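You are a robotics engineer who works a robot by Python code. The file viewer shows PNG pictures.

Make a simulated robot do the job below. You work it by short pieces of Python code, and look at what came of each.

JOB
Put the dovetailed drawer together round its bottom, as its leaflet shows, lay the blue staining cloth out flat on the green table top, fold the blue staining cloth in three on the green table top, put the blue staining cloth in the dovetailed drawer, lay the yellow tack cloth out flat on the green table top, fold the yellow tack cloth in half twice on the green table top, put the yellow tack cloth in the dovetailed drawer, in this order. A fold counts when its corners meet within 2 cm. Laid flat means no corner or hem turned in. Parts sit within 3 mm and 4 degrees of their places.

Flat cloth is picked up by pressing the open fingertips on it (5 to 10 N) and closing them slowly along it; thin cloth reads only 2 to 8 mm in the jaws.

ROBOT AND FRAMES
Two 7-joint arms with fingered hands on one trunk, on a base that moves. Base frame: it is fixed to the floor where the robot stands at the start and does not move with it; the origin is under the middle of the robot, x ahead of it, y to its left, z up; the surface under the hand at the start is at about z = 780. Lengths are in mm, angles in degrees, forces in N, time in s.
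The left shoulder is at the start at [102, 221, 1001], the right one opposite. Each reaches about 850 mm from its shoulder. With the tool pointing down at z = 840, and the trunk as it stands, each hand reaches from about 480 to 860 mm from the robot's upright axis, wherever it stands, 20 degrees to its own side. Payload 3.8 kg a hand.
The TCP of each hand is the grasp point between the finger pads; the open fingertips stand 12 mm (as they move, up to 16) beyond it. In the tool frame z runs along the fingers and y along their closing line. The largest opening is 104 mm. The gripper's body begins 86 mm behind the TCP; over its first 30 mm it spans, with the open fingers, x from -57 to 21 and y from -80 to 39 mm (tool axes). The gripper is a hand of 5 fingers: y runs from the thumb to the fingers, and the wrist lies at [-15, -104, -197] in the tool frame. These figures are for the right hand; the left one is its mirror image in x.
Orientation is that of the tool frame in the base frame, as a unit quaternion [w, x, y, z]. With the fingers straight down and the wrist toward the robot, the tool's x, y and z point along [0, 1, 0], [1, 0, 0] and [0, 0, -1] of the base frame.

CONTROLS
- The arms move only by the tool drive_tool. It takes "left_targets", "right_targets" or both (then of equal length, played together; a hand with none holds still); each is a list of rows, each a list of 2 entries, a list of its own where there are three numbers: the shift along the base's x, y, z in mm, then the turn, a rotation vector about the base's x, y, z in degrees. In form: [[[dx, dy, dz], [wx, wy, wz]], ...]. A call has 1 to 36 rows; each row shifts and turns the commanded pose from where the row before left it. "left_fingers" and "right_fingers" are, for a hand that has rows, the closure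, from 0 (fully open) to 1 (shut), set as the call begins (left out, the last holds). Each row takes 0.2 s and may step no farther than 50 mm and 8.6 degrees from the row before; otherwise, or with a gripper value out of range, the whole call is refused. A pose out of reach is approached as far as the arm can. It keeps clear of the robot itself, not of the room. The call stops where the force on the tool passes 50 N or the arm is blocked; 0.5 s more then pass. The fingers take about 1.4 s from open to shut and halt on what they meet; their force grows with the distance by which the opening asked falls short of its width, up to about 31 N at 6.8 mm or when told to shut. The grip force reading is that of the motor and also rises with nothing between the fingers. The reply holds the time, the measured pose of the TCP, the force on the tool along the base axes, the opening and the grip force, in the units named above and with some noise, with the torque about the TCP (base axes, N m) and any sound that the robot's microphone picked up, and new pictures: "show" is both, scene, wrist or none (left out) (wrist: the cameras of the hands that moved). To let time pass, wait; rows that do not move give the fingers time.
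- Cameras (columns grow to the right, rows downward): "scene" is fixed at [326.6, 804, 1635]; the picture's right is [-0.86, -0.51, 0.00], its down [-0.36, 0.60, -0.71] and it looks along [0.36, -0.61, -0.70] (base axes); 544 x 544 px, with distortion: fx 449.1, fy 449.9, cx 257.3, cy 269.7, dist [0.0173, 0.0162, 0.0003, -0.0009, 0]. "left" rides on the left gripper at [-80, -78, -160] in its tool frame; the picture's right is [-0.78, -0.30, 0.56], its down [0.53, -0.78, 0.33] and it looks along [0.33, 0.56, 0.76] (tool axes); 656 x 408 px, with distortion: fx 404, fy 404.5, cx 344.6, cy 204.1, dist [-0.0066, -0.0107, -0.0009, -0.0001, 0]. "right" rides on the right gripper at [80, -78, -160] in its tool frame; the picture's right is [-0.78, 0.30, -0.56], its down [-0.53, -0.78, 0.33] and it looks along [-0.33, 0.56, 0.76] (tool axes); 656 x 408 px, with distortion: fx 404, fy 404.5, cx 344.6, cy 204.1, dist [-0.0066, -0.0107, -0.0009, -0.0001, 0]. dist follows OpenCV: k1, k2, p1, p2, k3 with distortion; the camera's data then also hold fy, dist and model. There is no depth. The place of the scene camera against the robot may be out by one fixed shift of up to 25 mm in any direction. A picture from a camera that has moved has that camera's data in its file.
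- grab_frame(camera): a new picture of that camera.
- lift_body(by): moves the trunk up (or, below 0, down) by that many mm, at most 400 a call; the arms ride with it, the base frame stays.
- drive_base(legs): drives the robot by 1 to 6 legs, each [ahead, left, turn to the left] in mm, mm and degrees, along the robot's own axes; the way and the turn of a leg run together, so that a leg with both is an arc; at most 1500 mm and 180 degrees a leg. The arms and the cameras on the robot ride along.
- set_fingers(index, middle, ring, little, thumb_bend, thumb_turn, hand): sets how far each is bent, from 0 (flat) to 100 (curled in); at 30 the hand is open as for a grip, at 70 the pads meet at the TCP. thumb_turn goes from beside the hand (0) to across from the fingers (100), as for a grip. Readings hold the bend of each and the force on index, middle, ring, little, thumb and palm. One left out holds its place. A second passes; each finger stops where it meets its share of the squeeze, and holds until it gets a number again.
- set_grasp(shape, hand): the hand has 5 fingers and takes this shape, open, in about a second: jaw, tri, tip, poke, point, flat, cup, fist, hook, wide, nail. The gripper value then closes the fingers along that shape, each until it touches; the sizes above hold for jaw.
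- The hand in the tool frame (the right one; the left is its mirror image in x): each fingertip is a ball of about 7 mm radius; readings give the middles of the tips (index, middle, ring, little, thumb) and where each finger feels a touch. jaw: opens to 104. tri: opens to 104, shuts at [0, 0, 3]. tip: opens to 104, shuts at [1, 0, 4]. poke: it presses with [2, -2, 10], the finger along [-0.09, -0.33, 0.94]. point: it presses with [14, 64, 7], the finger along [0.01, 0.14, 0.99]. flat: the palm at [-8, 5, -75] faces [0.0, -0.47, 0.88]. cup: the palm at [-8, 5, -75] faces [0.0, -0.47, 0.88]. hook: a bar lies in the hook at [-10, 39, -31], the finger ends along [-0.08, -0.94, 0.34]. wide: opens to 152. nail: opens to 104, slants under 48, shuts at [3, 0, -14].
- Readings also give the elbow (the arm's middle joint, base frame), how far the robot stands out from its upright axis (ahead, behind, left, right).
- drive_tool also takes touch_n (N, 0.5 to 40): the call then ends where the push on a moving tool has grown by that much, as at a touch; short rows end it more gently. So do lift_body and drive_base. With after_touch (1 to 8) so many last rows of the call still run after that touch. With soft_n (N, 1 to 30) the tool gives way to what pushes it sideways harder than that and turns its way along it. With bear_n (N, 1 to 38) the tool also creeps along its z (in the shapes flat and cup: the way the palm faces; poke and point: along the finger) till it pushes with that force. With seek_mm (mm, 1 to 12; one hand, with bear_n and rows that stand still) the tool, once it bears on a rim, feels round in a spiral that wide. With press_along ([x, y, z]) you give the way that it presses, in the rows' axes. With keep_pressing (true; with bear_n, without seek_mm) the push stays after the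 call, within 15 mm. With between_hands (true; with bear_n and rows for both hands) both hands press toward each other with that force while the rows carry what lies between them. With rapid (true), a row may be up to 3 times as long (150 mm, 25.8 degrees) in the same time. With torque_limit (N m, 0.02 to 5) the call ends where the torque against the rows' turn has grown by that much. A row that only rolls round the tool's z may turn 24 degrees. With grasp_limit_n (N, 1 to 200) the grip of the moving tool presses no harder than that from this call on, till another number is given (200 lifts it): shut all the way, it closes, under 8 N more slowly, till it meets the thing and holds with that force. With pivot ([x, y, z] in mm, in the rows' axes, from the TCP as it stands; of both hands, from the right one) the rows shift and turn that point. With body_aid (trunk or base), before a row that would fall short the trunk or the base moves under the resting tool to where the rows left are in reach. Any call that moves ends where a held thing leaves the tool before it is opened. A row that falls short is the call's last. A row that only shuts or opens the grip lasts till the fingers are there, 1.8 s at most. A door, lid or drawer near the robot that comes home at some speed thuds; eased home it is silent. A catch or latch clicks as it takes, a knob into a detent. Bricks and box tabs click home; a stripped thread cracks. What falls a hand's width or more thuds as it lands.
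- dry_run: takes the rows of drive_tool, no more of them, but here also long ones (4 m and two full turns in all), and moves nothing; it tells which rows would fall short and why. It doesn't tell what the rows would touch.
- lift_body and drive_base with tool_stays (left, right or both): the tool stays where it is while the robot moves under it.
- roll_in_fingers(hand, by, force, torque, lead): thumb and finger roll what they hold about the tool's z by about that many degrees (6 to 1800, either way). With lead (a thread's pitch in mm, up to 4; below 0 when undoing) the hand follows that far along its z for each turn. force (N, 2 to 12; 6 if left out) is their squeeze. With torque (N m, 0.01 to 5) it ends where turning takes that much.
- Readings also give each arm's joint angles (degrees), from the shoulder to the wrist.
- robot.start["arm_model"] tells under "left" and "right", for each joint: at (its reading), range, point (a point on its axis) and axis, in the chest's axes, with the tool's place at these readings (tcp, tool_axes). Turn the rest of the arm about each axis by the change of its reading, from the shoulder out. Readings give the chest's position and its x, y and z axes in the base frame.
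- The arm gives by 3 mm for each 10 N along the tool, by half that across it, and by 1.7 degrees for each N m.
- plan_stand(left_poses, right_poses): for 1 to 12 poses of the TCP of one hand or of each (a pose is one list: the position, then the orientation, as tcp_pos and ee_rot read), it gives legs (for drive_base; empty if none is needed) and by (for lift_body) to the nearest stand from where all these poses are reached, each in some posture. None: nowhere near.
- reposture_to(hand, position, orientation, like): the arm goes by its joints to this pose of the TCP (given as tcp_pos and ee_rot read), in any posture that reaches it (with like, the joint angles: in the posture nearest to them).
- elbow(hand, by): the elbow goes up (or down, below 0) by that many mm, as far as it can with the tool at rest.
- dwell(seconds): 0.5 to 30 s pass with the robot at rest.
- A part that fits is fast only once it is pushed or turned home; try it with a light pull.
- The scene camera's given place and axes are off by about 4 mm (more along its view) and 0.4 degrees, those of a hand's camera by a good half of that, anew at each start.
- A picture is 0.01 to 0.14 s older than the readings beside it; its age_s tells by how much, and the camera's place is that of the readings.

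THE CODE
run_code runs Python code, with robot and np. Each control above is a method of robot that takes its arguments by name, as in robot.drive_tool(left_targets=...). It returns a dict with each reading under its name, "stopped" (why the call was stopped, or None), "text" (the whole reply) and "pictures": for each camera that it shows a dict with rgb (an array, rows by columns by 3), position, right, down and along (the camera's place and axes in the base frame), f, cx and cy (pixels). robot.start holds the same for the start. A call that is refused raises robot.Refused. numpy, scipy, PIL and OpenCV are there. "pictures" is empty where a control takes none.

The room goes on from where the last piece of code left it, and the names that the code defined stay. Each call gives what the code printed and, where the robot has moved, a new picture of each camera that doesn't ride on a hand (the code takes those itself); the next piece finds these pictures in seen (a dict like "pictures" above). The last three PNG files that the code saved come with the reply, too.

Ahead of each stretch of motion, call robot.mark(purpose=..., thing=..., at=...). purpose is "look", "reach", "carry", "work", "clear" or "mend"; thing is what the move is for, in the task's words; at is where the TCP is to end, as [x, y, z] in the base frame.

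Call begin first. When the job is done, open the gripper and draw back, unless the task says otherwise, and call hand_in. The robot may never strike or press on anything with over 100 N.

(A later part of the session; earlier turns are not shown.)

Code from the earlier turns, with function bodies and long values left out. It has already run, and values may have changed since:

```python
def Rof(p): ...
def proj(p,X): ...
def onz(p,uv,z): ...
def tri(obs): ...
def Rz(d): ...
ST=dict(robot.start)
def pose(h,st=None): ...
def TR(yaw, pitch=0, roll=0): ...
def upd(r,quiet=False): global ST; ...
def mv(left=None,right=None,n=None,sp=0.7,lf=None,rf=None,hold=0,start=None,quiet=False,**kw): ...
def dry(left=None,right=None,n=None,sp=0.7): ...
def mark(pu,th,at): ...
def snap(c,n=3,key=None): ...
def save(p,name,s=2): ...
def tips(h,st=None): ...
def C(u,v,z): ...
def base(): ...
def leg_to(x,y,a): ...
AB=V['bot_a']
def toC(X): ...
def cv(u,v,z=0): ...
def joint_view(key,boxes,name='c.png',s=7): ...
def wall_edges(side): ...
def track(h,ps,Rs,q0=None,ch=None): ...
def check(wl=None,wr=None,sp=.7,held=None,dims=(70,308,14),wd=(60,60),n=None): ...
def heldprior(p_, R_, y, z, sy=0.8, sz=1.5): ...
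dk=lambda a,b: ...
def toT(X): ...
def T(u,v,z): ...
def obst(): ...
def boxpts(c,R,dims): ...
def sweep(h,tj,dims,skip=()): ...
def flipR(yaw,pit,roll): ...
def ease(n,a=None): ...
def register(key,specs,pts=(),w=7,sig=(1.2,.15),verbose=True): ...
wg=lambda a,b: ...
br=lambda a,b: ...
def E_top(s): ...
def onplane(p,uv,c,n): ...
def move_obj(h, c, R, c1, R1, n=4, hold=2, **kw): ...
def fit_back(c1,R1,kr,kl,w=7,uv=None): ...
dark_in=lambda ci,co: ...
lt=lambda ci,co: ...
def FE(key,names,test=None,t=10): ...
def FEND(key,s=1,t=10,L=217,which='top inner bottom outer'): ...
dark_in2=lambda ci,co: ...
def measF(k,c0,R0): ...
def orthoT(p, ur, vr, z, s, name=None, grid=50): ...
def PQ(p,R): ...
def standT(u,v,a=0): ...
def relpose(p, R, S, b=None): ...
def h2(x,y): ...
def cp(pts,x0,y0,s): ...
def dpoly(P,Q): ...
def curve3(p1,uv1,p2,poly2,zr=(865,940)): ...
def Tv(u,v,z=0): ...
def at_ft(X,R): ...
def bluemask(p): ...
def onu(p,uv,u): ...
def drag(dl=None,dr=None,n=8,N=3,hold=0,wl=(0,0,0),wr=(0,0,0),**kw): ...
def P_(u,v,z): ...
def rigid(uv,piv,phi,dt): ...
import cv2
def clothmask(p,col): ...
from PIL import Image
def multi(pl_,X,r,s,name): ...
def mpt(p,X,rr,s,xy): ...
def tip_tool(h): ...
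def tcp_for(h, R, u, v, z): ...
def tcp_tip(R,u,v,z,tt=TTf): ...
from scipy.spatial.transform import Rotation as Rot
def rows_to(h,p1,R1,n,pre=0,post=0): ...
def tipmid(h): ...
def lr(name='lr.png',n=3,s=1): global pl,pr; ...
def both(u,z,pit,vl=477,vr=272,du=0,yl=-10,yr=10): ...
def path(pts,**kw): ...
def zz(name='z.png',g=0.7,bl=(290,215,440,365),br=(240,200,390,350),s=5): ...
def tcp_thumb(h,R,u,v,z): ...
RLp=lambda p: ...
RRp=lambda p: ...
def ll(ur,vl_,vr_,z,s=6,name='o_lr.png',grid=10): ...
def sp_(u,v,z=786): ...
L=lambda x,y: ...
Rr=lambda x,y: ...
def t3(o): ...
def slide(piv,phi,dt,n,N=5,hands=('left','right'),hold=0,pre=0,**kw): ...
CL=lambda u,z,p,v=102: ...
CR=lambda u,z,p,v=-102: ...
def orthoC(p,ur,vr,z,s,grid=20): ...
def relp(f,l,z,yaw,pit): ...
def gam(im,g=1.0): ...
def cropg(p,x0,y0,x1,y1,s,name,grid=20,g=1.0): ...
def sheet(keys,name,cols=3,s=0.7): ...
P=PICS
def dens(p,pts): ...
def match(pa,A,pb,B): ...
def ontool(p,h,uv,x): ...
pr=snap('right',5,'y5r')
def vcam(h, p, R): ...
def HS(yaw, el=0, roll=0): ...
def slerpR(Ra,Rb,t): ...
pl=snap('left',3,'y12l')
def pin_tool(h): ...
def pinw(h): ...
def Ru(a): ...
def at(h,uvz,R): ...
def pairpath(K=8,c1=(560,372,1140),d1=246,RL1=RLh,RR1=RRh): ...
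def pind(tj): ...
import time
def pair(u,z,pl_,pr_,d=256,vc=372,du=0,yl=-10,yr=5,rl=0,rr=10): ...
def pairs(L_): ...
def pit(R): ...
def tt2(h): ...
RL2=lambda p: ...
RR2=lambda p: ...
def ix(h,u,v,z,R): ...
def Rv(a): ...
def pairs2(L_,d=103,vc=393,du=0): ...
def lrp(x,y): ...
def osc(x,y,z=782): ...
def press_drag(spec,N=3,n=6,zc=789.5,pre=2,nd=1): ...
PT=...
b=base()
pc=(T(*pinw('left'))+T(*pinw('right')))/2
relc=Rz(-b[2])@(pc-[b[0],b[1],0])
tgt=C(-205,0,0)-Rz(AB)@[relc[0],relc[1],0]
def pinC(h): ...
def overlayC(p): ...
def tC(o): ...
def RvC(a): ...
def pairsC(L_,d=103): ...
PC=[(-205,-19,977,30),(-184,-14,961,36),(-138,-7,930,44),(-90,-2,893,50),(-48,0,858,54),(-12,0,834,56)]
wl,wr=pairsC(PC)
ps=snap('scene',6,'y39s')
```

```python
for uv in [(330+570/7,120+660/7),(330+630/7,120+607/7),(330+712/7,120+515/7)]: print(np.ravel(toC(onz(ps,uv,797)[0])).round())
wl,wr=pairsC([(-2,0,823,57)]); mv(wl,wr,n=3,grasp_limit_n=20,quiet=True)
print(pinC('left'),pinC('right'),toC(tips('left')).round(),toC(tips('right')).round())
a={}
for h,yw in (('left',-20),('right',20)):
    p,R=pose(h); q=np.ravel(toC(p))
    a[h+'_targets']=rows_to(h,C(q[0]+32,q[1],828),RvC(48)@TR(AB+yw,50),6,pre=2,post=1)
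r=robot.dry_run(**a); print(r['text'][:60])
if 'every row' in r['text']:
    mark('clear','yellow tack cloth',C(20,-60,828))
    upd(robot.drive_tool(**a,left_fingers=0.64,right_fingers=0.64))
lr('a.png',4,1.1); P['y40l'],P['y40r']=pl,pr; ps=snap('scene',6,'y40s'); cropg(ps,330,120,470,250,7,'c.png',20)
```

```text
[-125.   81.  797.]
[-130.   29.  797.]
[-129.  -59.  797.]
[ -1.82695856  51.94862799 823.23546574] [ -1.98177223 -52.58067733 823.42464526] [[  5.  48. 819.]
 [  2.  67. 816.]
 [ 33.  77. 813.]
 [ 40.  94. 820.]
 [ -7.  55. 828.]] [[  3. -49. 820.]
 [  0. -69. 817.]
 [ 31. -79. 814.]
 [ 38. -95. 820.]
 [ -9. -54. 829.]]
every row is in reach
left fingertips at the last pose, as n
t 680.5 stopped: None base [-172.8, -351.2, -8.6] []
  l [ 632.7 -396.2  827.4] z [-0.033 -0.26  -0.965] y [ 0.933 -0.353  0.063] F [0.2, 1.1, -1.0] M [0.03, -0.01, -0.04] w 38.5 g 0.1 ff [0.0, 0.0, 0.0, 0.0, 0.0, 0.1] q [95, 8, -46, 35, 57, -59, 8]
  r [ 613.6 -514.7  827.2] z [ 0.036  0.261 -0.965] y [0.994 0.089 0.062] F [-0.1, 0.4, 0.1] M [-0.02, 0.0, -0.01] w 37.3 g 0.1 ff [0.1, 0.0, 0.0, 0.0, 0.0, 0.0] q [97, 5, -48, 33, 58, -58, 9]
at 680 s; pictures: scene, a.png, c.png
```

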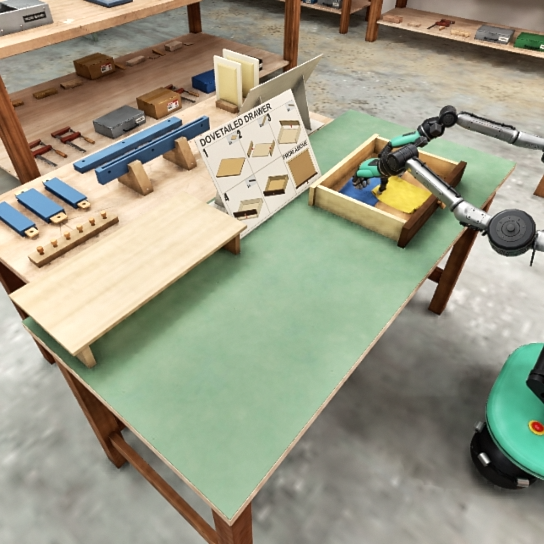

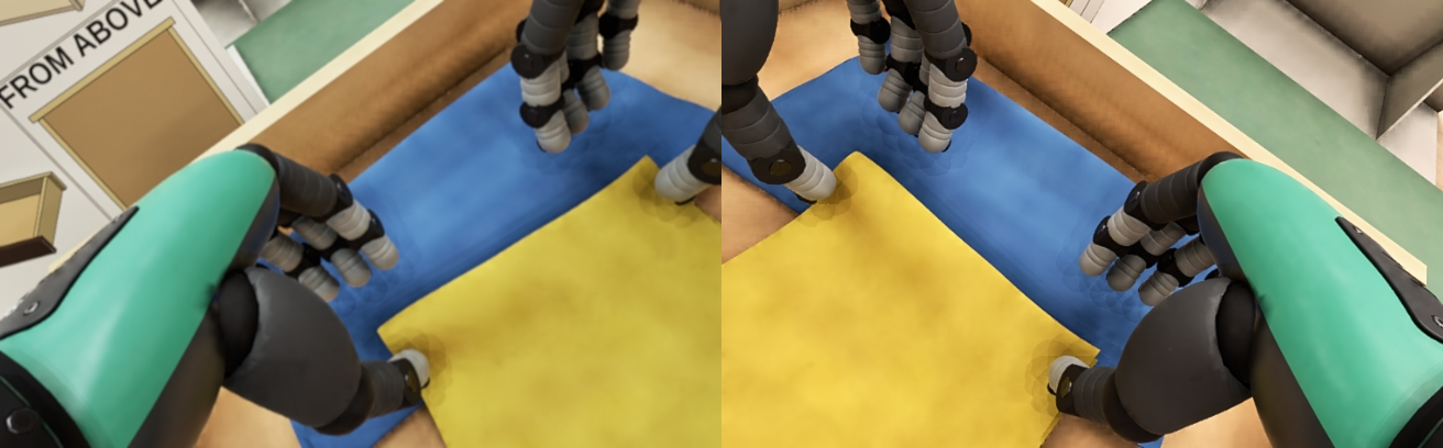

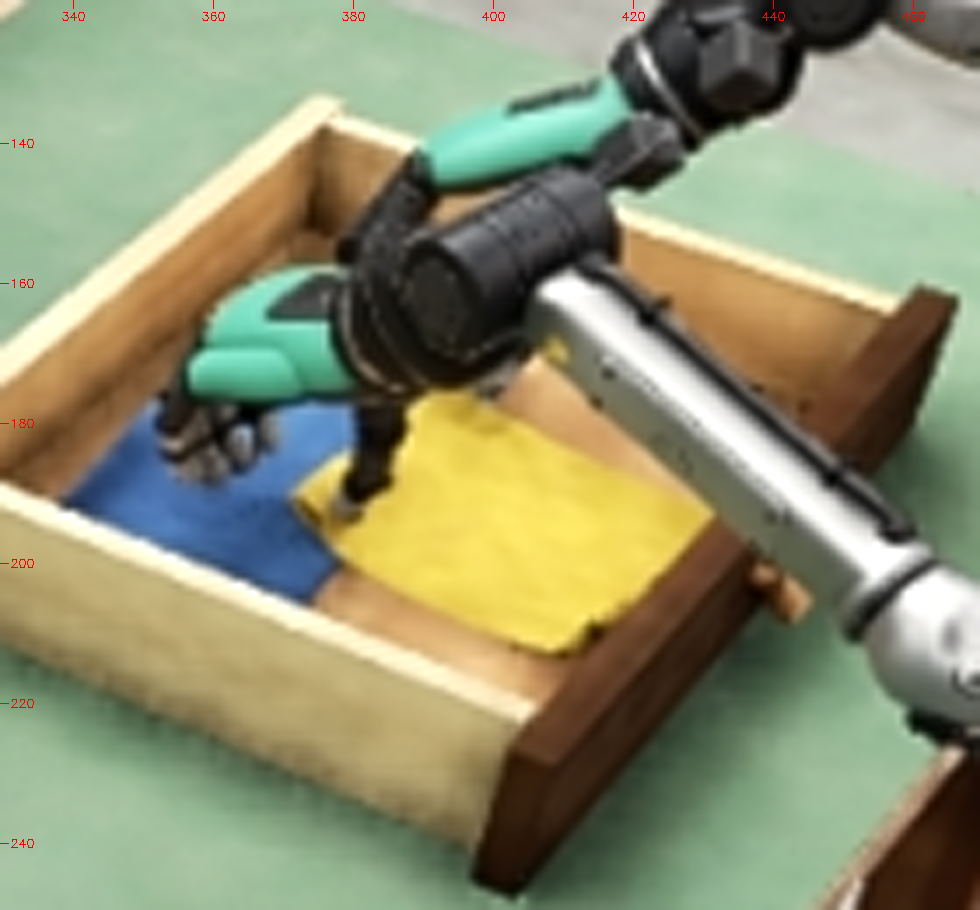

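```python
pts={'Yfl':(-125,75,797),'Yfr':(-128,-72,797),'Ybl':(20,75,815),'Bfl':(110,130,800),'Bfr':(115,-122,800),'Bnl':(-10,130,798),'Bnr':(-10,-122,798)}
for (u,v,z,yw,p_) in [(-120,170,960,10,0),(-130,190,950,20,0),(-130,200,940,30,0),(-150,190,950,20,5)]:
    ql=vcam('left',C(u,v,z),TR(AB-yw,p_)); qr=vcam('right',C(u,-v,z),TR(AB+yw,p_))
    print((u,v,z,yw,p_),np.ravel(toC(ql['position'])).round())
    print('  L',{k:proj(ql,C(*x))[0].round().astype(int).tolist() for k,x in pts.items()})
    print('  R',{k:proj(qr,C(*x))[0].round().astype(int).tolist() for k,x in pts.items()})
```

```text
(-120, 170, 960, 10, 0) [-208.  104. 1118.]
  L {'Yfl': [572, 249], 'Yfr': [766, 105], 'Ybl': [446, 125], 'Bfl': [365, 121], 'Bfr': [552, -67], 'Bnl': [426, 194], 'Bnr': [669, -20]}
  R {'Yfl': [-72, 101], 'Yfr': [112, 250], 'Ybl': [104, -3], 'Bfl': [128, -70], 'Bfr': [321, 115], 'Bnl': [14, -26], 'Bnr': [257, 189]}
(-130, 190, 950, 20, 0) [-228.  140. 1108.]
  L {'Yfl': [560, 200], 'Yfr': [708, 39], 'Ybl': [419, 109], 'Bfl': [338, 123], 'Bfr': [487, -69], 'Bnl': [409, 178], 'Bnr': [599, -49]}
  R {'Yfl': [-14, 36], 'Yfr': [125, 200], 'Ybl': [162, -24], 'Bfl': [195, -73], 'Bfr': [349, 116], 'Bnl': [86, -55], 'Bnr': [275, 172]}
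(-130, 200, 940, 30, 0) [-235.  168. 1098.]
  L {'Yfl': [539, 173], 'Yfr': [646, 5], 'Ybl': [388, 110], 'Bfl': [311, 138], 'Bfr': [426, -55], 'Bnl': [389, 179], 'Bnr': [532, -53]}
  R {'Yfl': [48, 4], 'Yfr': [146, 171], 'Ybl': [218, -24], 'Bfl': [256, -59], 'Bfr': [377, 132], 'Bnl': [155, -58], 'Bnr': [296, 172]}
(-150, 190, 950, 20, 5) [-261.  145. 1101.]
  L {'Yfl': [548, 202], 'Yfr': [691, 49], 'Ybl': [417, 118], 'Bfl': [344, 133], 'Bfr': [487, -43], 'Bnl': [407, 184], 'Bnr': [590, -28]}
  R {'Yfl': [2, 47], 'Yfr': [137, 202], 'Ybl': [167, -5], 'Bfl': [195, -47], 'Bfr': [343, 127], 'Bnl': [95, -33], 'Bnr': [277, 178]}
at 680 s; pictures: none, as the robot has not moved
```

```python
pL,RL=pose('left'); pR,RR=pose('right'); qL=np.ravel(toC(pL)); qR=np.ravel(toC(pR))
wl=[(C(qL[0]-2,qL[1]+2,865),RL),(C(-30,110,935),slerpR(RL,TR(AB-10,0),.5)),(C(-120,170,960),TR(AB-10,0))]
wr=[(C(qR[0]-2,qR[1]-2,865),RR),(C(-30,-110,935),slerpR(RR,TR(AB+10,0),.5)),(C(-120,-170,960),TR(AB+10,0))]
r=dry(wl,wr)
if 'every row' in r['text']:
    mark('clear','yellow tack cloth',wr[-1][0]); mv(wl,wr)
    pl=snap('left',8,'y41l'); pr=snap('right',8,'y41r'); ps=snap('scene',8,'y41s')
    save(pl,'a.png',2); save(pr,'b.png',2); cropg(ps,330,120,470,250,7,'c.png',20)
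```

```text
9 rows; every row is in reach
left fingertips at the last pose, as now bent (base frame): [[532.0, -282.0, 955.0], [537.0, -267.0, 955.0], [542.0, -250.0, 959.0], [548.0, -237.0, 971.0], [483.0, -260.0, 956.0]]
right fingertips at the last pose, as now bent (base frame): [[487.0, -598.0, 956.0], [489.0, -615.0, 956.0], [490.0, -632.0, 960.0], [493.0, -647.0, 972.0], [436.0, -606.0, 957.0]]
t 682.8 stopped: None base [-172.8, -351.2, -8.6] []
  l [ 507.9 -267.5  959.3] z [ 0.002 -0.003 -1.   ] y [ 0.953 -0.302  0.003] F [-0.2, -0.5, -0.7] M [-0.01, 0.01, -0.01] w 38.5 g 0.2 ff [0.0, 0.0, 0.0, 0.0, 0.0, 0.0] q [96, 38, -47, 89, 57, -92, 28]
  r [ 462.  -604.8  958. ] z [ 0.001 -0.004 -1.   ] y [0.999 0.037 0.001] F [-0.3, 0.7, -0.5] M [-0.01, 0.03, 0.0] w 37.3 g 0.0 ff [0.0, 0.0, 0.0, 0.1, 0.0, 0.0] q [98, 35, -51, 87, 58, -91, 29]
at 683 s; pictures: scene, a.png, b.png, c.png
```

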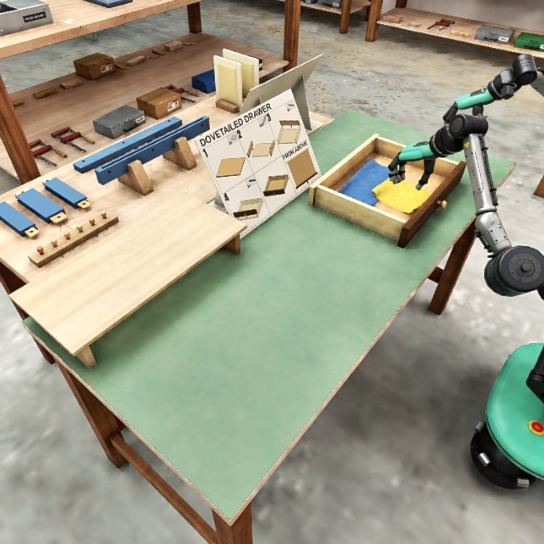

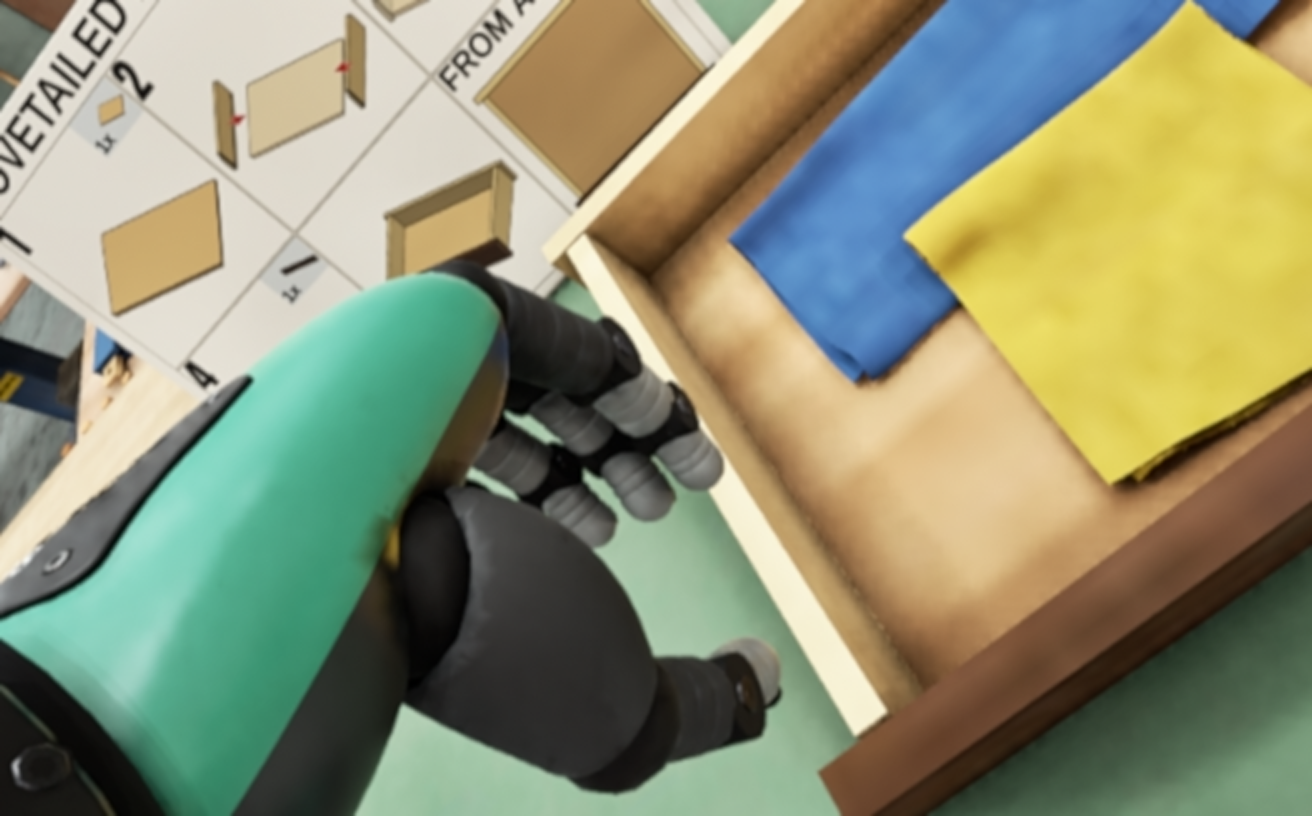

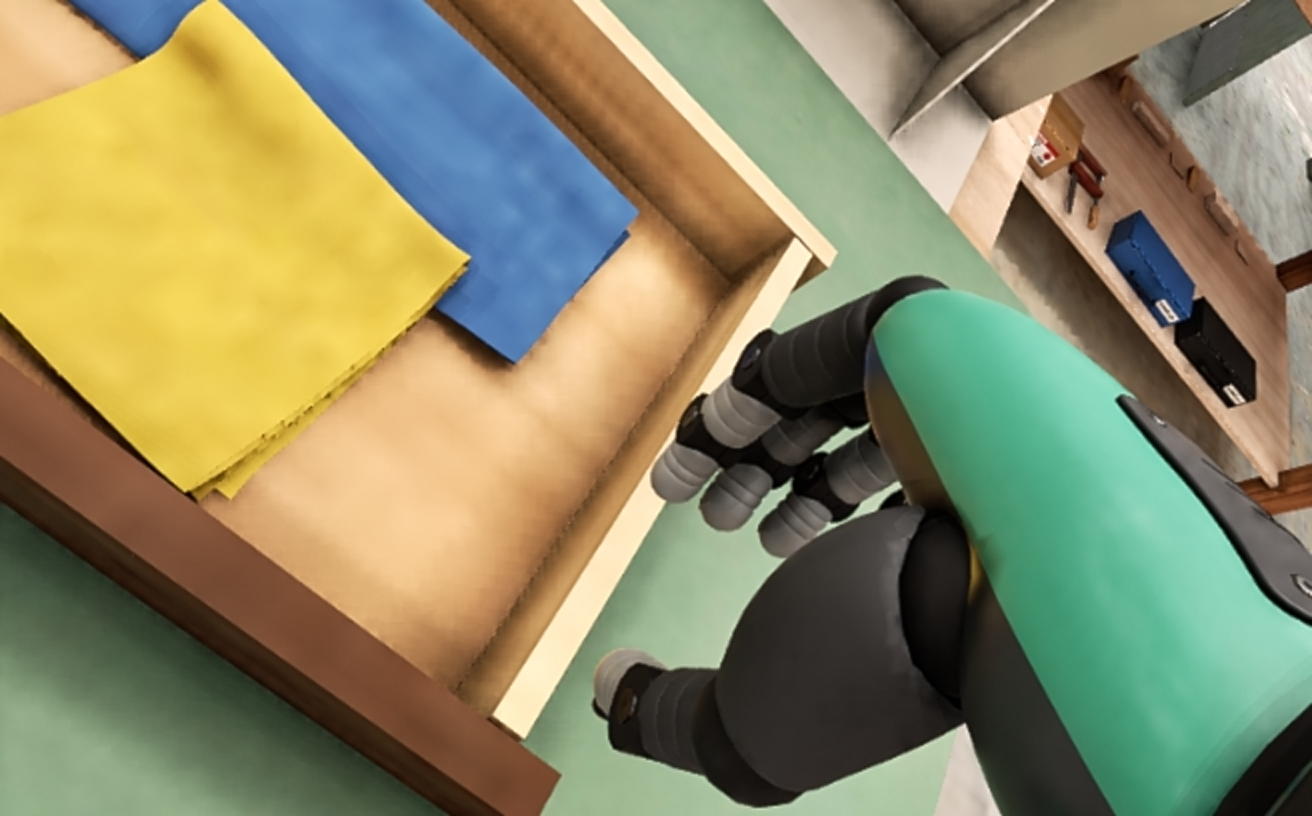

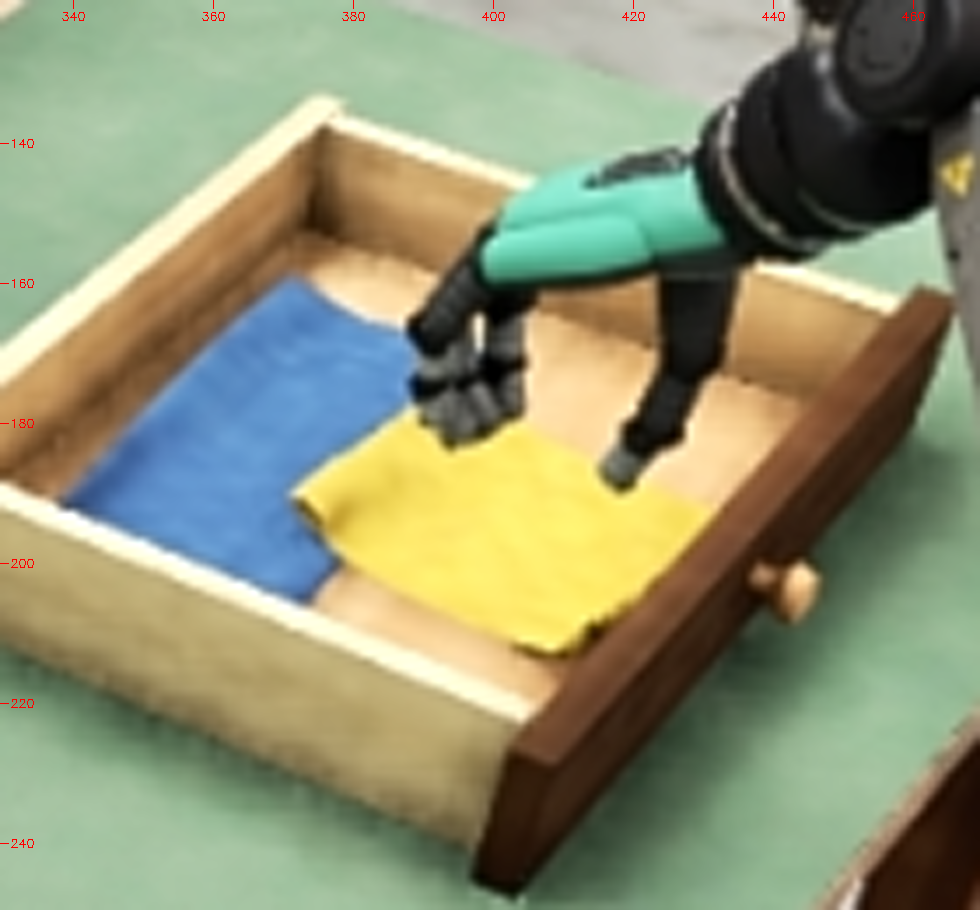

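```python
cropg(pr,60,190,170,270,10,'a.png',10,0.9); cropg(pl,520,180,640,260,10,'b.png',10,0.9)
A=cropg(pl,350,90,470,205,5,'c.png',10,0.7); B=cropg(pr,215,85,335,200,5,'c.png',10,0.7); Image.fromarray(np.hstack([A,B])).save('c.png')
def cz(p,uv,z): return np.ravel(toC(onz(p,uv,z)[0])).round(1)
for nm,uv,z in (('top',(93,246),799),('2nd',(100,251),797),('low',(116,249),793.5)): print('Y right',nm,cz(pr,uv,z))
for nm,uv,z in (('top',(555,242),806),('low',(569,240),797)): print('Y left',nm,cz(pl,uv,z))
print('Y left top',tC([(pl,(555,242)),(ps,(330+563/7,120+652/7))]))
print('Y back left',tC([(pl,(452,118)),(pr,(106,-2)),(ps,(330+290/7,120+492/7))]))
```

```text
Y right top [-135.3  -62.2  799. ]
Y right 2nd [-134.6  -67.6  797. ]
Y right low [-126.1  -73.9  793.5]
Y left top [-119.6   81.4  806. ]
Y left low [-121.8   72.9  797. ]
Y left top (array([-119.8,   80.9,  800.2]), [[2.1, 1.9], [-0.5, -0.3]])
Y back left (array([ 17.3,  70.1, 817.4]), [[-1.9, -0.2], [0.5, 1.4], [0.3, 0.1]])
at 683 s; pictures: a.png, b.png, c.png
```

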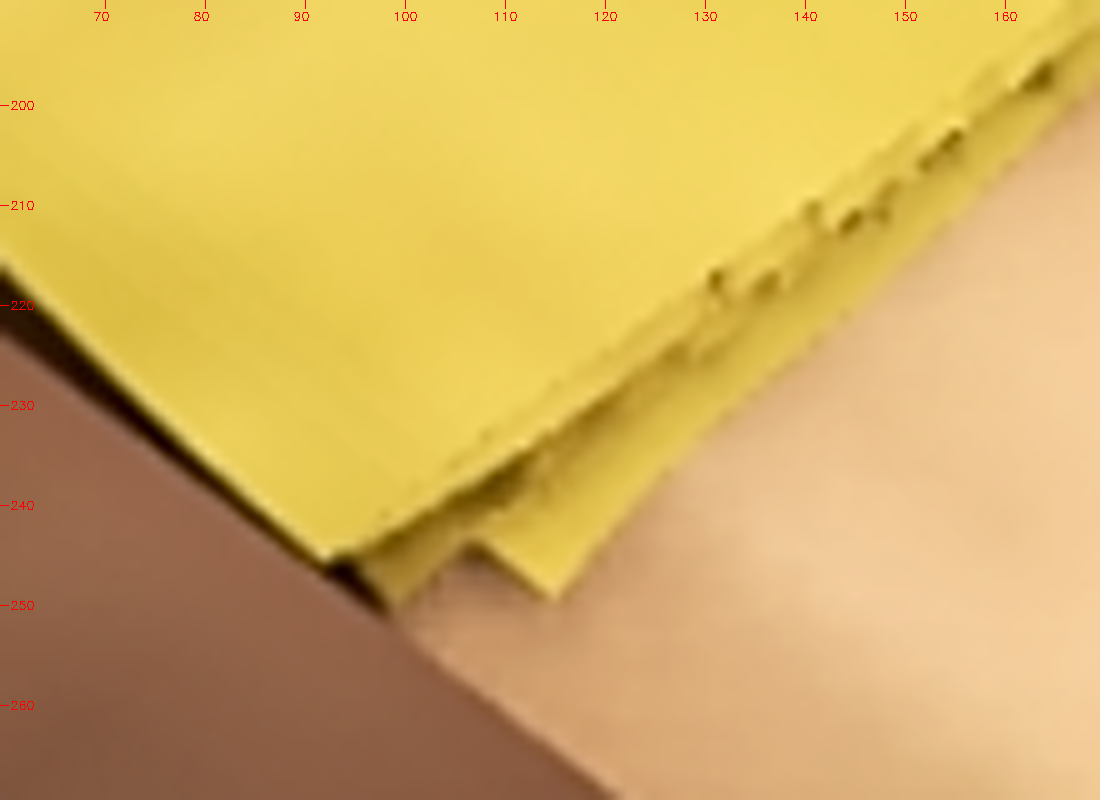

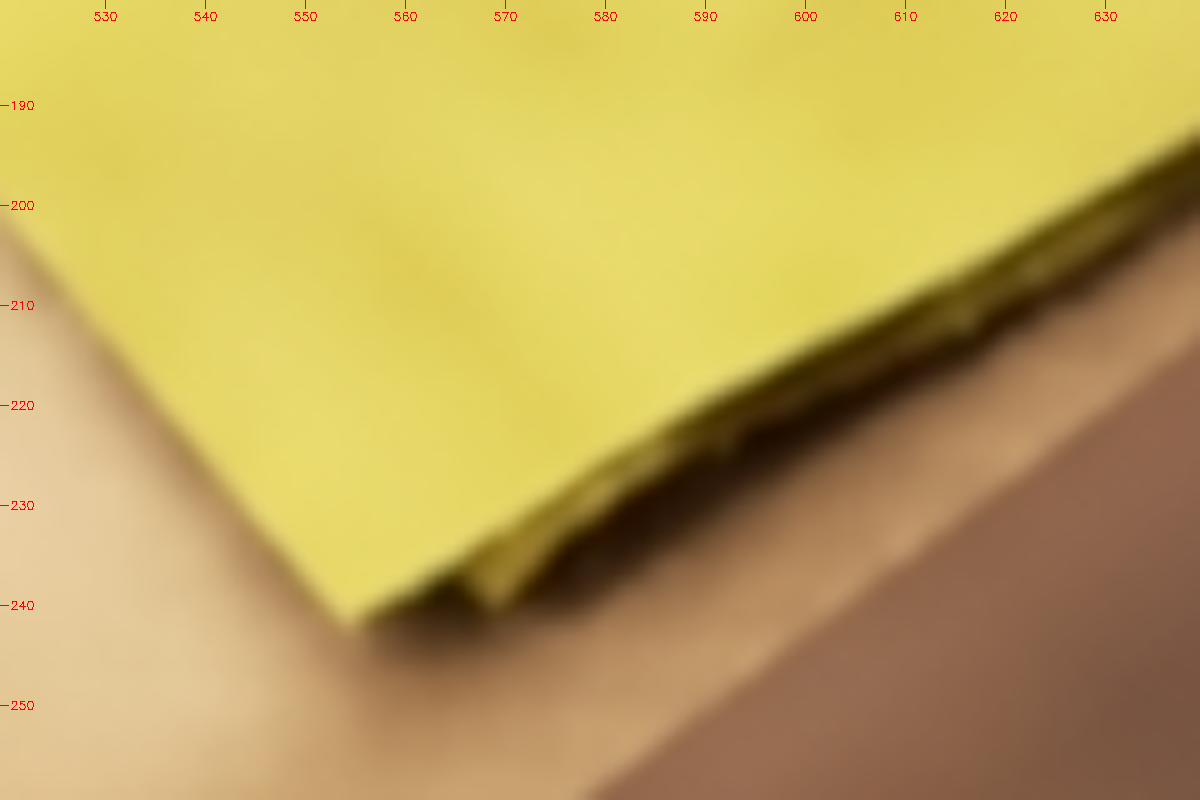

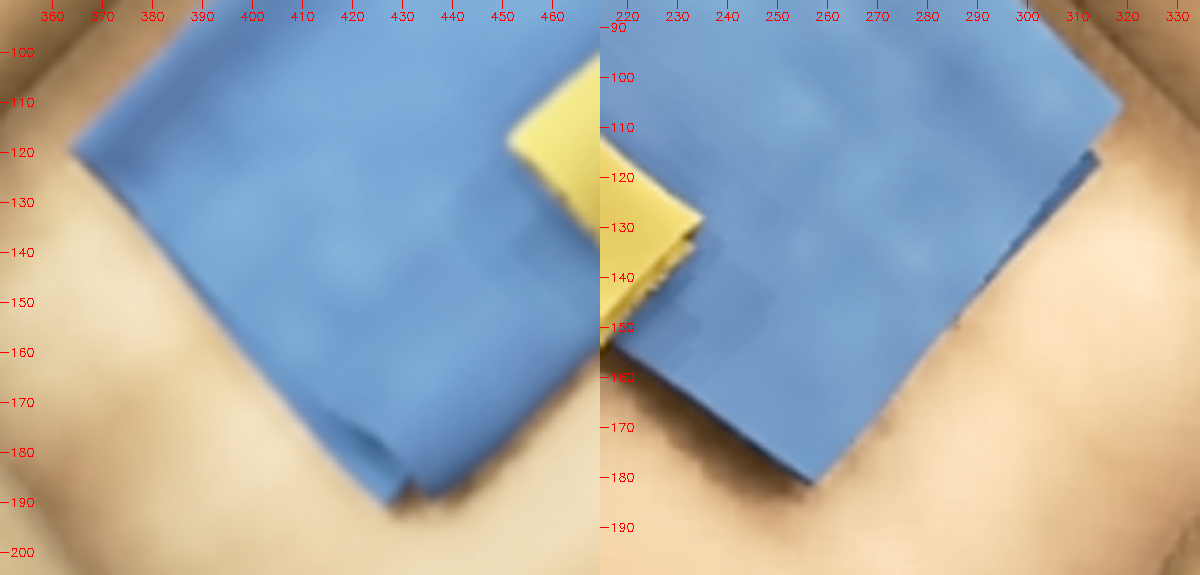

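```python
pr1,pl1=pr,pl
gR=(C(-95,-285,985),TR(AB+22,0)); gL=(C(-95,285,985),TR(AB-22,0))
qr=vcam('right',*gR); ql=vcam('left',*gL)
print(np.ravel(toC(qr['position'])).round(),{k:proj(qr,C(*x))[0].round().astype(int).tolist() for k,x in pts.items()})
print({k:proj(ql,C(*x))[0].round().astype(int).tolist() for k,x in pts.items()})
r=dry([gL],[gR])
if 'every row' in r['text']:
    mark('clear','yellow tack cloth',gR[0]); mv([gL],[gR],n=7,lf=0.0,rf=0.0,grasp_limit_n=20)
    pl=snap('left',8,'y42l'); pr=snap('right',8,'y42r'); ps=snap('scene',8,'y42s')
    Image.fromarray(np.hstack([gam(pl['rgb']),gam(pr['rgb'])])).save('a.png')
    multi([pr1,pr],C(-131,-68,798),[25,25],650,'b.png'); multi([pl1,pl],C(112,128,800),[25,25],650,'c.png')
```

```text
[-196. -238. 1145.] {'Yfl': [-128, -27], 'Yfr': [-5, 135], 'Ybl': [66, -72], 'Bfl': [116, -111], 'Bfr': [268, 80], 'Bnl': [-7, -102], 'Bnr': [173, 126]}
{'Yfl': [689, 136], 'Yfr': [823, -24], 'Ybl': [518, 62], 'Bfl': [421, 87], 'Bfr': [565, -107], 'Bnl': [511, 132], 'Bnr': [693, -97]}
5 rows; every row is in reach
left fingertips at the last pose, as now bent (base frame): [[570.0, -177.0, 981.0], [578.0, -163.0, 981.0], [587.0, -147.0, 985.0], [595.0, -136.0, 997.0], [527.0, -145.0, 982.0]]
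right fingertips at the last pose, as now bent (base frame): [[495.0, -711.0, 983.0], [500.0, -727.0, 983.0], [505.0, -743.0, 987.0], [510.0, -757.0, 999.0], [446.0, -729.0, 984.0]]
t 684.7 stopped: None base [-172.8, -351.2, -8.5] []
  l [ 548.8 -157.8  985.9] z [ 0.  0. -1.] y [ 0.865 -0.502  0.   ] F [0.3, 0.4, -0.3] M [-0.01, -0.04, 0.03] w 95.8 g 0.0 ff [0.0, 0.0, 0.0, 0.1, 0.0, 0.0] q [99, 42, -41, 70, 68, -90, -4]
  r [ 472.  -722.1  987.7] z [ 0.001  0.002 -1.   ] y [0.97  0.241 0.002] F [-0.8, -0.1, 0.5] M [-0.01, -0.02, 0.01] w 95.1 g 0.0 ff [0.1, 0.0, 0.0, 0.1, 0.0, 0.0] q [101, 40, -44, 69, 68, -89, -2]
at 691 s; pictures: scene, a.png, b.png, c.png
```

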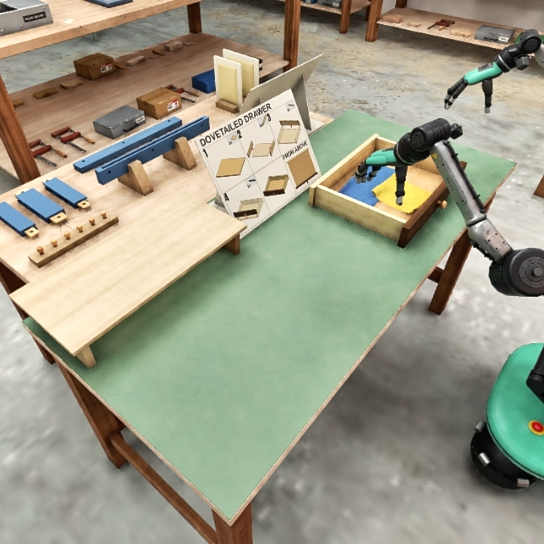

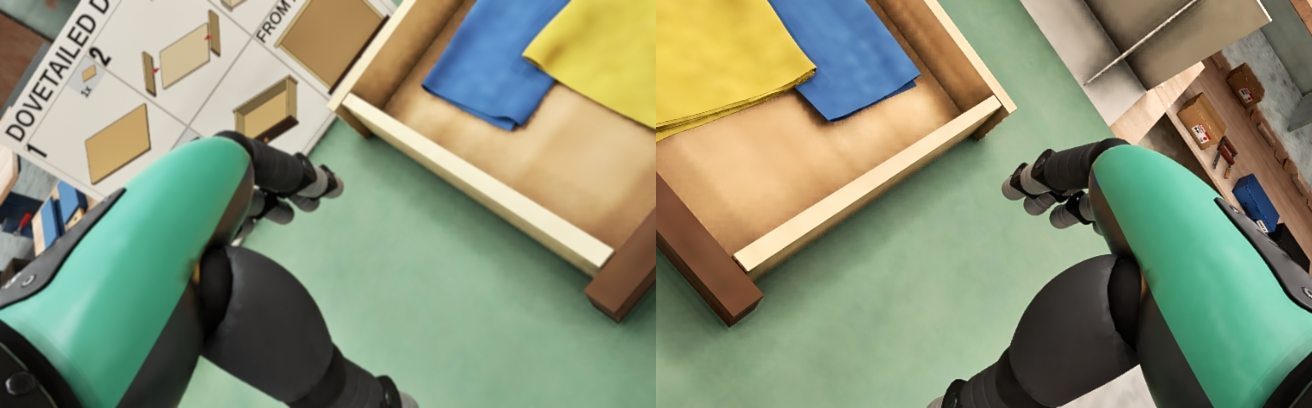

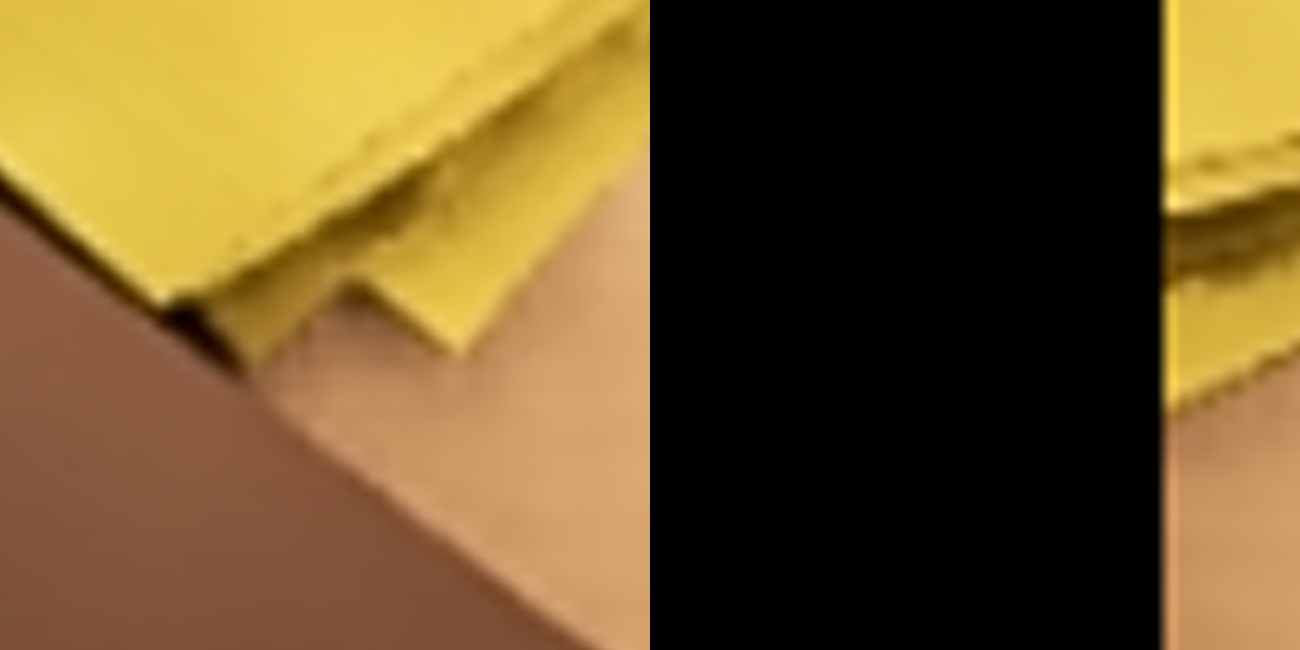

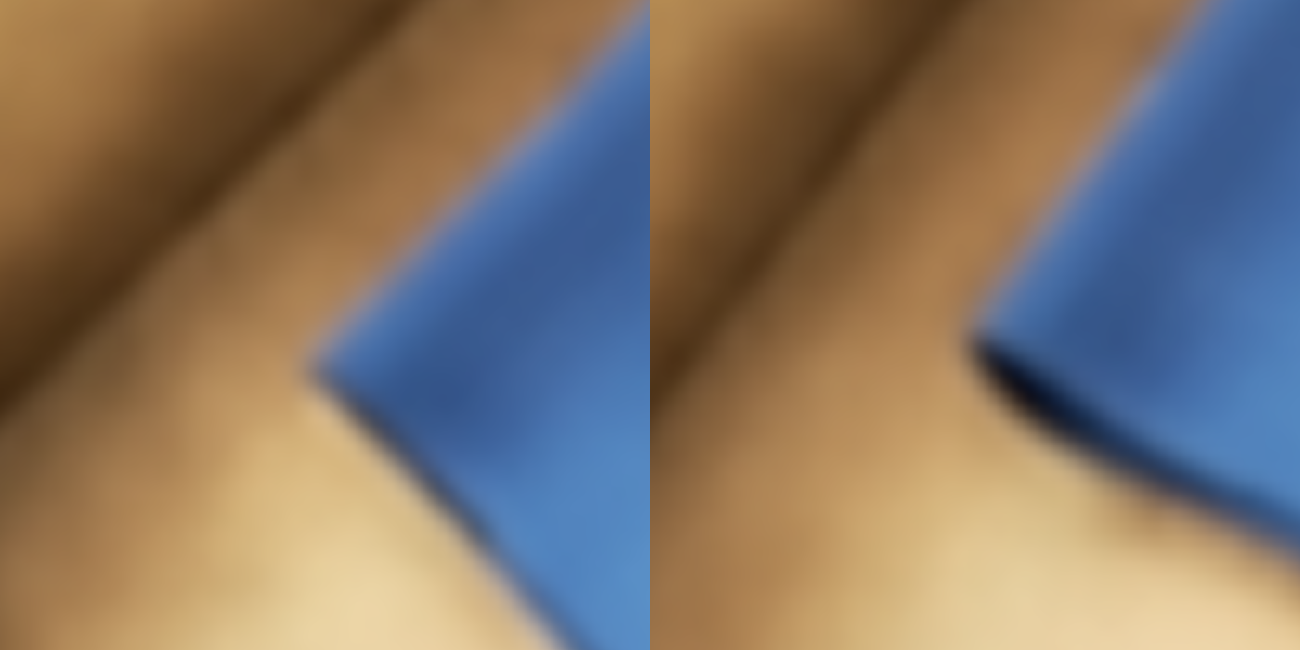

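```python
X=C(-131,-68,798)
def dn(p,X,pts_,rr=25,s=650):
    a=np.array([mpt(p,X,rr,s,q) for q in pts_]); return np.vstack([np.linspace(u,v,40) for u,v in zip(a[:-1],a[1:])])
H={'top':([(522,168),(640,140)],[(170,295),(240,245),(370,148),(500,65),(600,0)]),'2nd':([(522,212),(640,186)],[(165,308),(330,215),(500,112),(640,20)]),'3rd':([(522,280),(640,255)],[(250,370),(350,280),(420,200),(500,130)]),'low':([(522,412),(640,345)],[(462,358),(560,235),(650,135)])}
for k,(A,B) in H.items():
    for q in A:
        uv=mpt(pr,X,25,650,q); best=min(((np.abs(np.array(tri([(pr,uv),(pr1,b)])[1])).sum(),tuple(b)) for b in dn(pr1,X,B)))
        print(k,tC([(pr,uv),(pr1,best[1])]))
XB=C(112,128,800)
print('blue top',tC([(pl1,mpt(pl1,XB,25,650,(315,370))),(pl,mpt(pl,XB,25,650,(325,338)))]))
print('blue top 3',tC([(pl1,mpt(pl1,XB,25,650,(315,370))),(pl,mpt(pl,XB,25,650,(325,338))),(P['y38r'],(432/2,293/2)),(P['y40r'],((858-722)/1.1,56/1.1))]))
multi([P['y38r'],P['y40r'],ps],XB,[20,25,12],450,'a.png')
cropg(pl,410,50,540,140,9,'b.png',10,0.6); cropg(pr,130,50,280,135,8,'c.png',10,0.6)
```

```text
top (array([-118. ,  -63.6,  798.2]), [[-0.0, 0.0], [0.0, -0.0]])
top (array([-112.3,  -64.8,  798.8]), [[-0.0, 0.0], [0.0, -0.0]])
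2nd (array([-119.1,  -65.3,  796.8]), [[0.0, -0.0], [-0.0, 0.0]])
2nd (array([-113.5,  -66.5,  797.2]), [[0.0, -0.0], [-0.0, 0.0]])
3rd (array([-120.1,  -65.8,  789.9]), [[-0.0, 0.0], [0.0, -0.0]])
3rd (array([-113.8,  -65.6,  787.1]), [[-0.2, 0.2], [0.1, -0.2]])
low (array([-124.7,  -73.4,  790.7]), [[0.0, -0.0], [-0.0, 0.0]])
low (array([-117.7,  -72.5,  791.2]), [[-0.0, 0.0], [0.0, -0.0]])
blue top (array([106.5, 130.6, 803.7]), [[-0.5, -0.8], [0.6, 0.7]])
blue top 3 (array([ 90.2, 129.9, 810.9]), [[3.5, 3.9], [8.8, 1.5], [-3.6, 0.9], [14.6, -24.2]])
at 691 s; pictures: a.png, b.png, c.png
```

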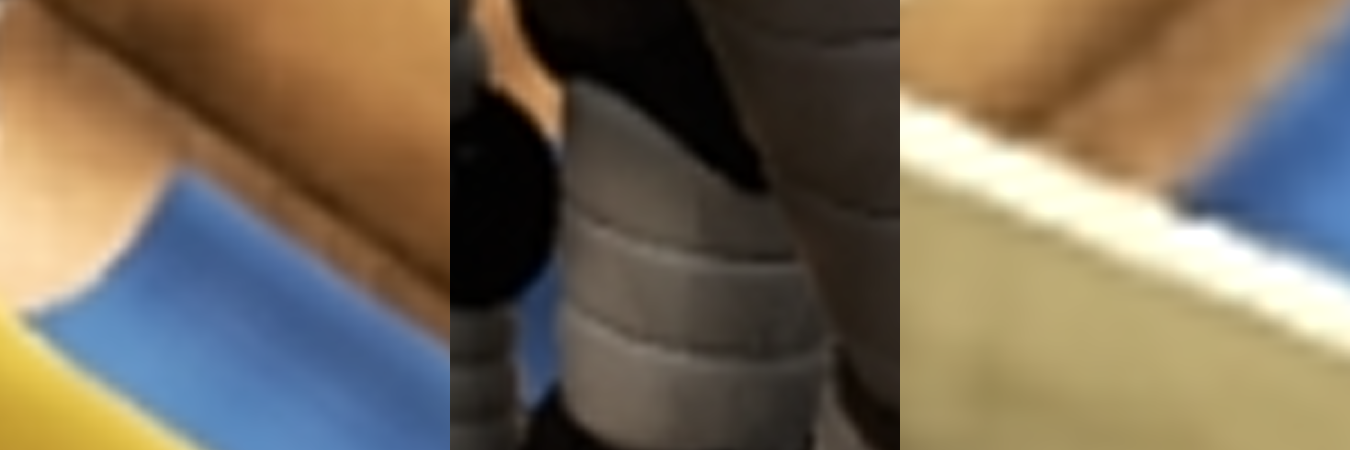

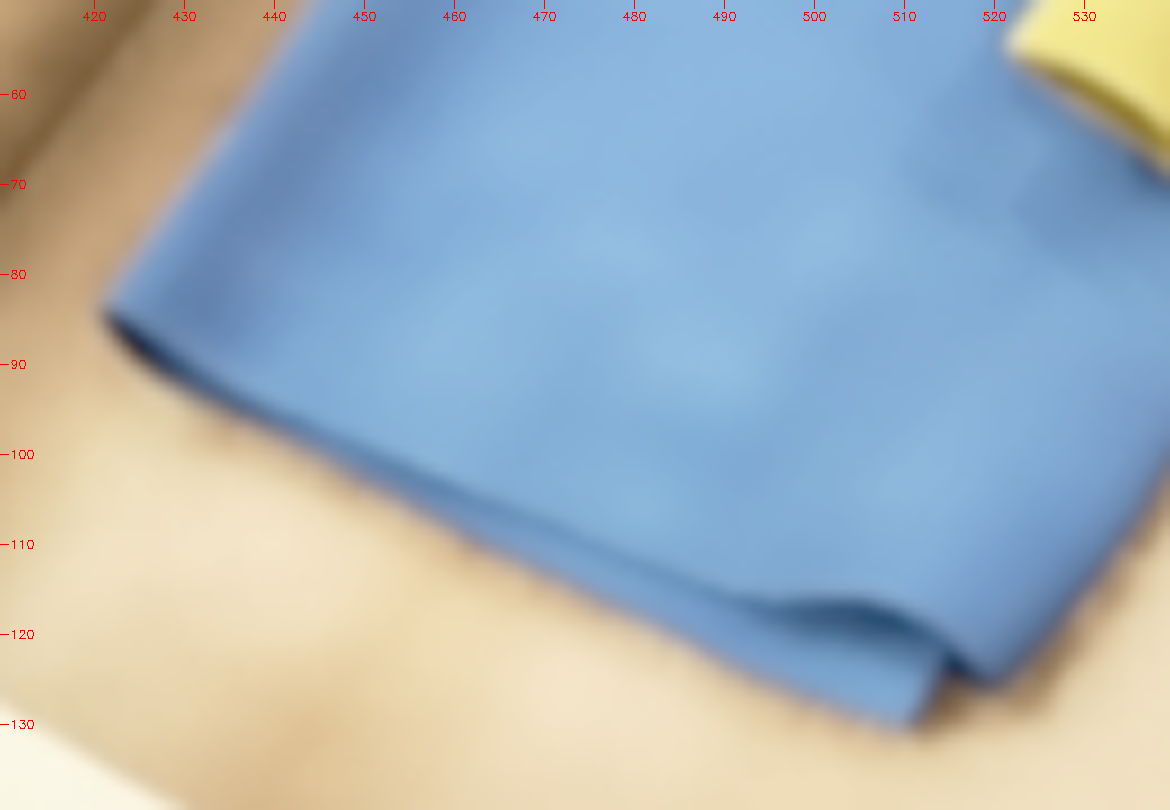

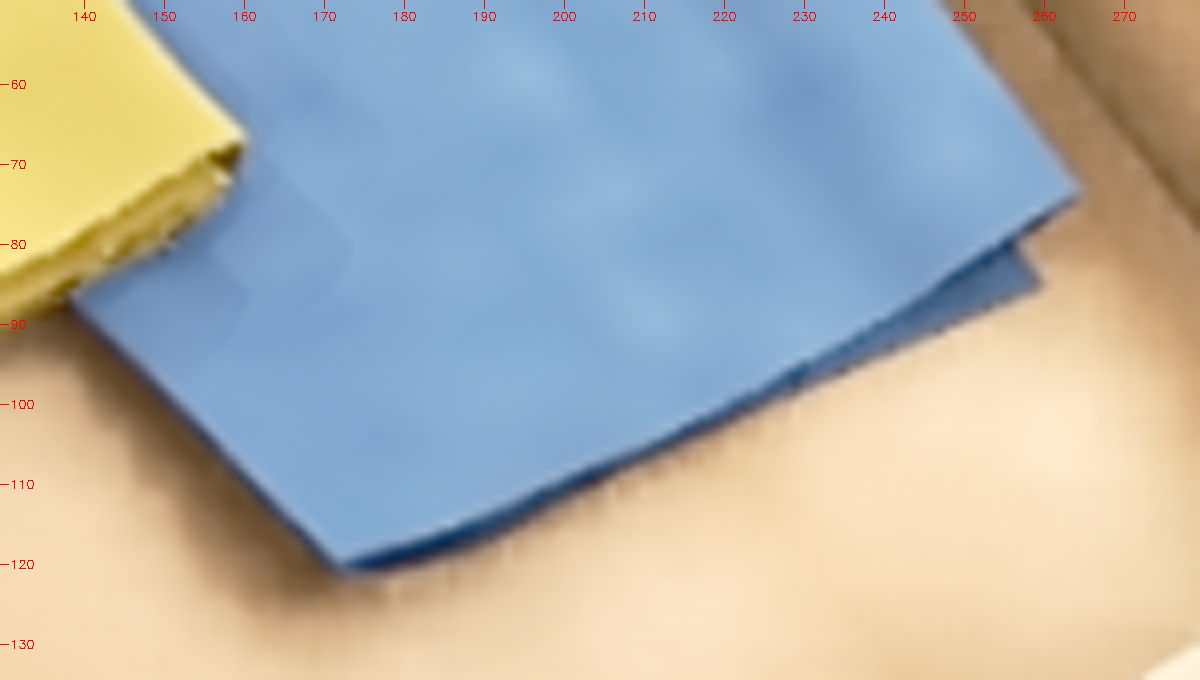

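```python
p38=P['y38r']
for nm,XX in (('top',C(145,185,850)),('floor',C(145,185,792))):
    multi([pl1,pl,p38],XX,[15,15,15],450,'a.png' if nm=='top' else 'b.png')
o=[(pl1,mpt(pl1,XB,25,650,(312,368))),(pl,mpt(pl,XB,25,650,(322,338))),(p38,mpt(p38,XB,20,450,(183,163)))]
print('blue far-left top',tC(o))
print('far-right top',tC([(pr1,(319.2,105.3)),(pr,(264.3,73))]),'low',tC([(pr1,(314.5,116.6)),(pr,(259.8,85))]))
print('near-right crease',tC([(pr1,(257.5,181.5)),(pr,(171.5,120.5))]))
print('near-left inner',tC([(pl1,(427,190.6)),(pl,(510.5,131))]),'crease',tC([(pl1,(435.5,189.5)),(pl,(520,126))]))
```

```text
blue far-left top (array([101.5, 131.6, 809.8]), [[-1.8, -0.2], [1.1, -0.2], [0.0, 0.6]])
far-right top (array([ 120.2, -114.4,  802.5]), [[0.3, -0.5], [-0.3, 0.4]]) low (array([ 116.9, -119.3,  787.9]), [[0.2, -0.3], [-0.2, 0.3]])
near-right crease (array([  -7.2, -118.1,  802.1]), [[0.2, -0.3], [-0.2, 0.3]])
near-left inner (array([ -4.5, 128.7, 787.3]), [[-0.2, -0.4], [0.3, 0.3]]) crease (array([-11. , 121.8, 790.3]), [[-0.5, -0.8], [0.7, 0.7]])
at 691 s; pictures: a.png, b.png
```

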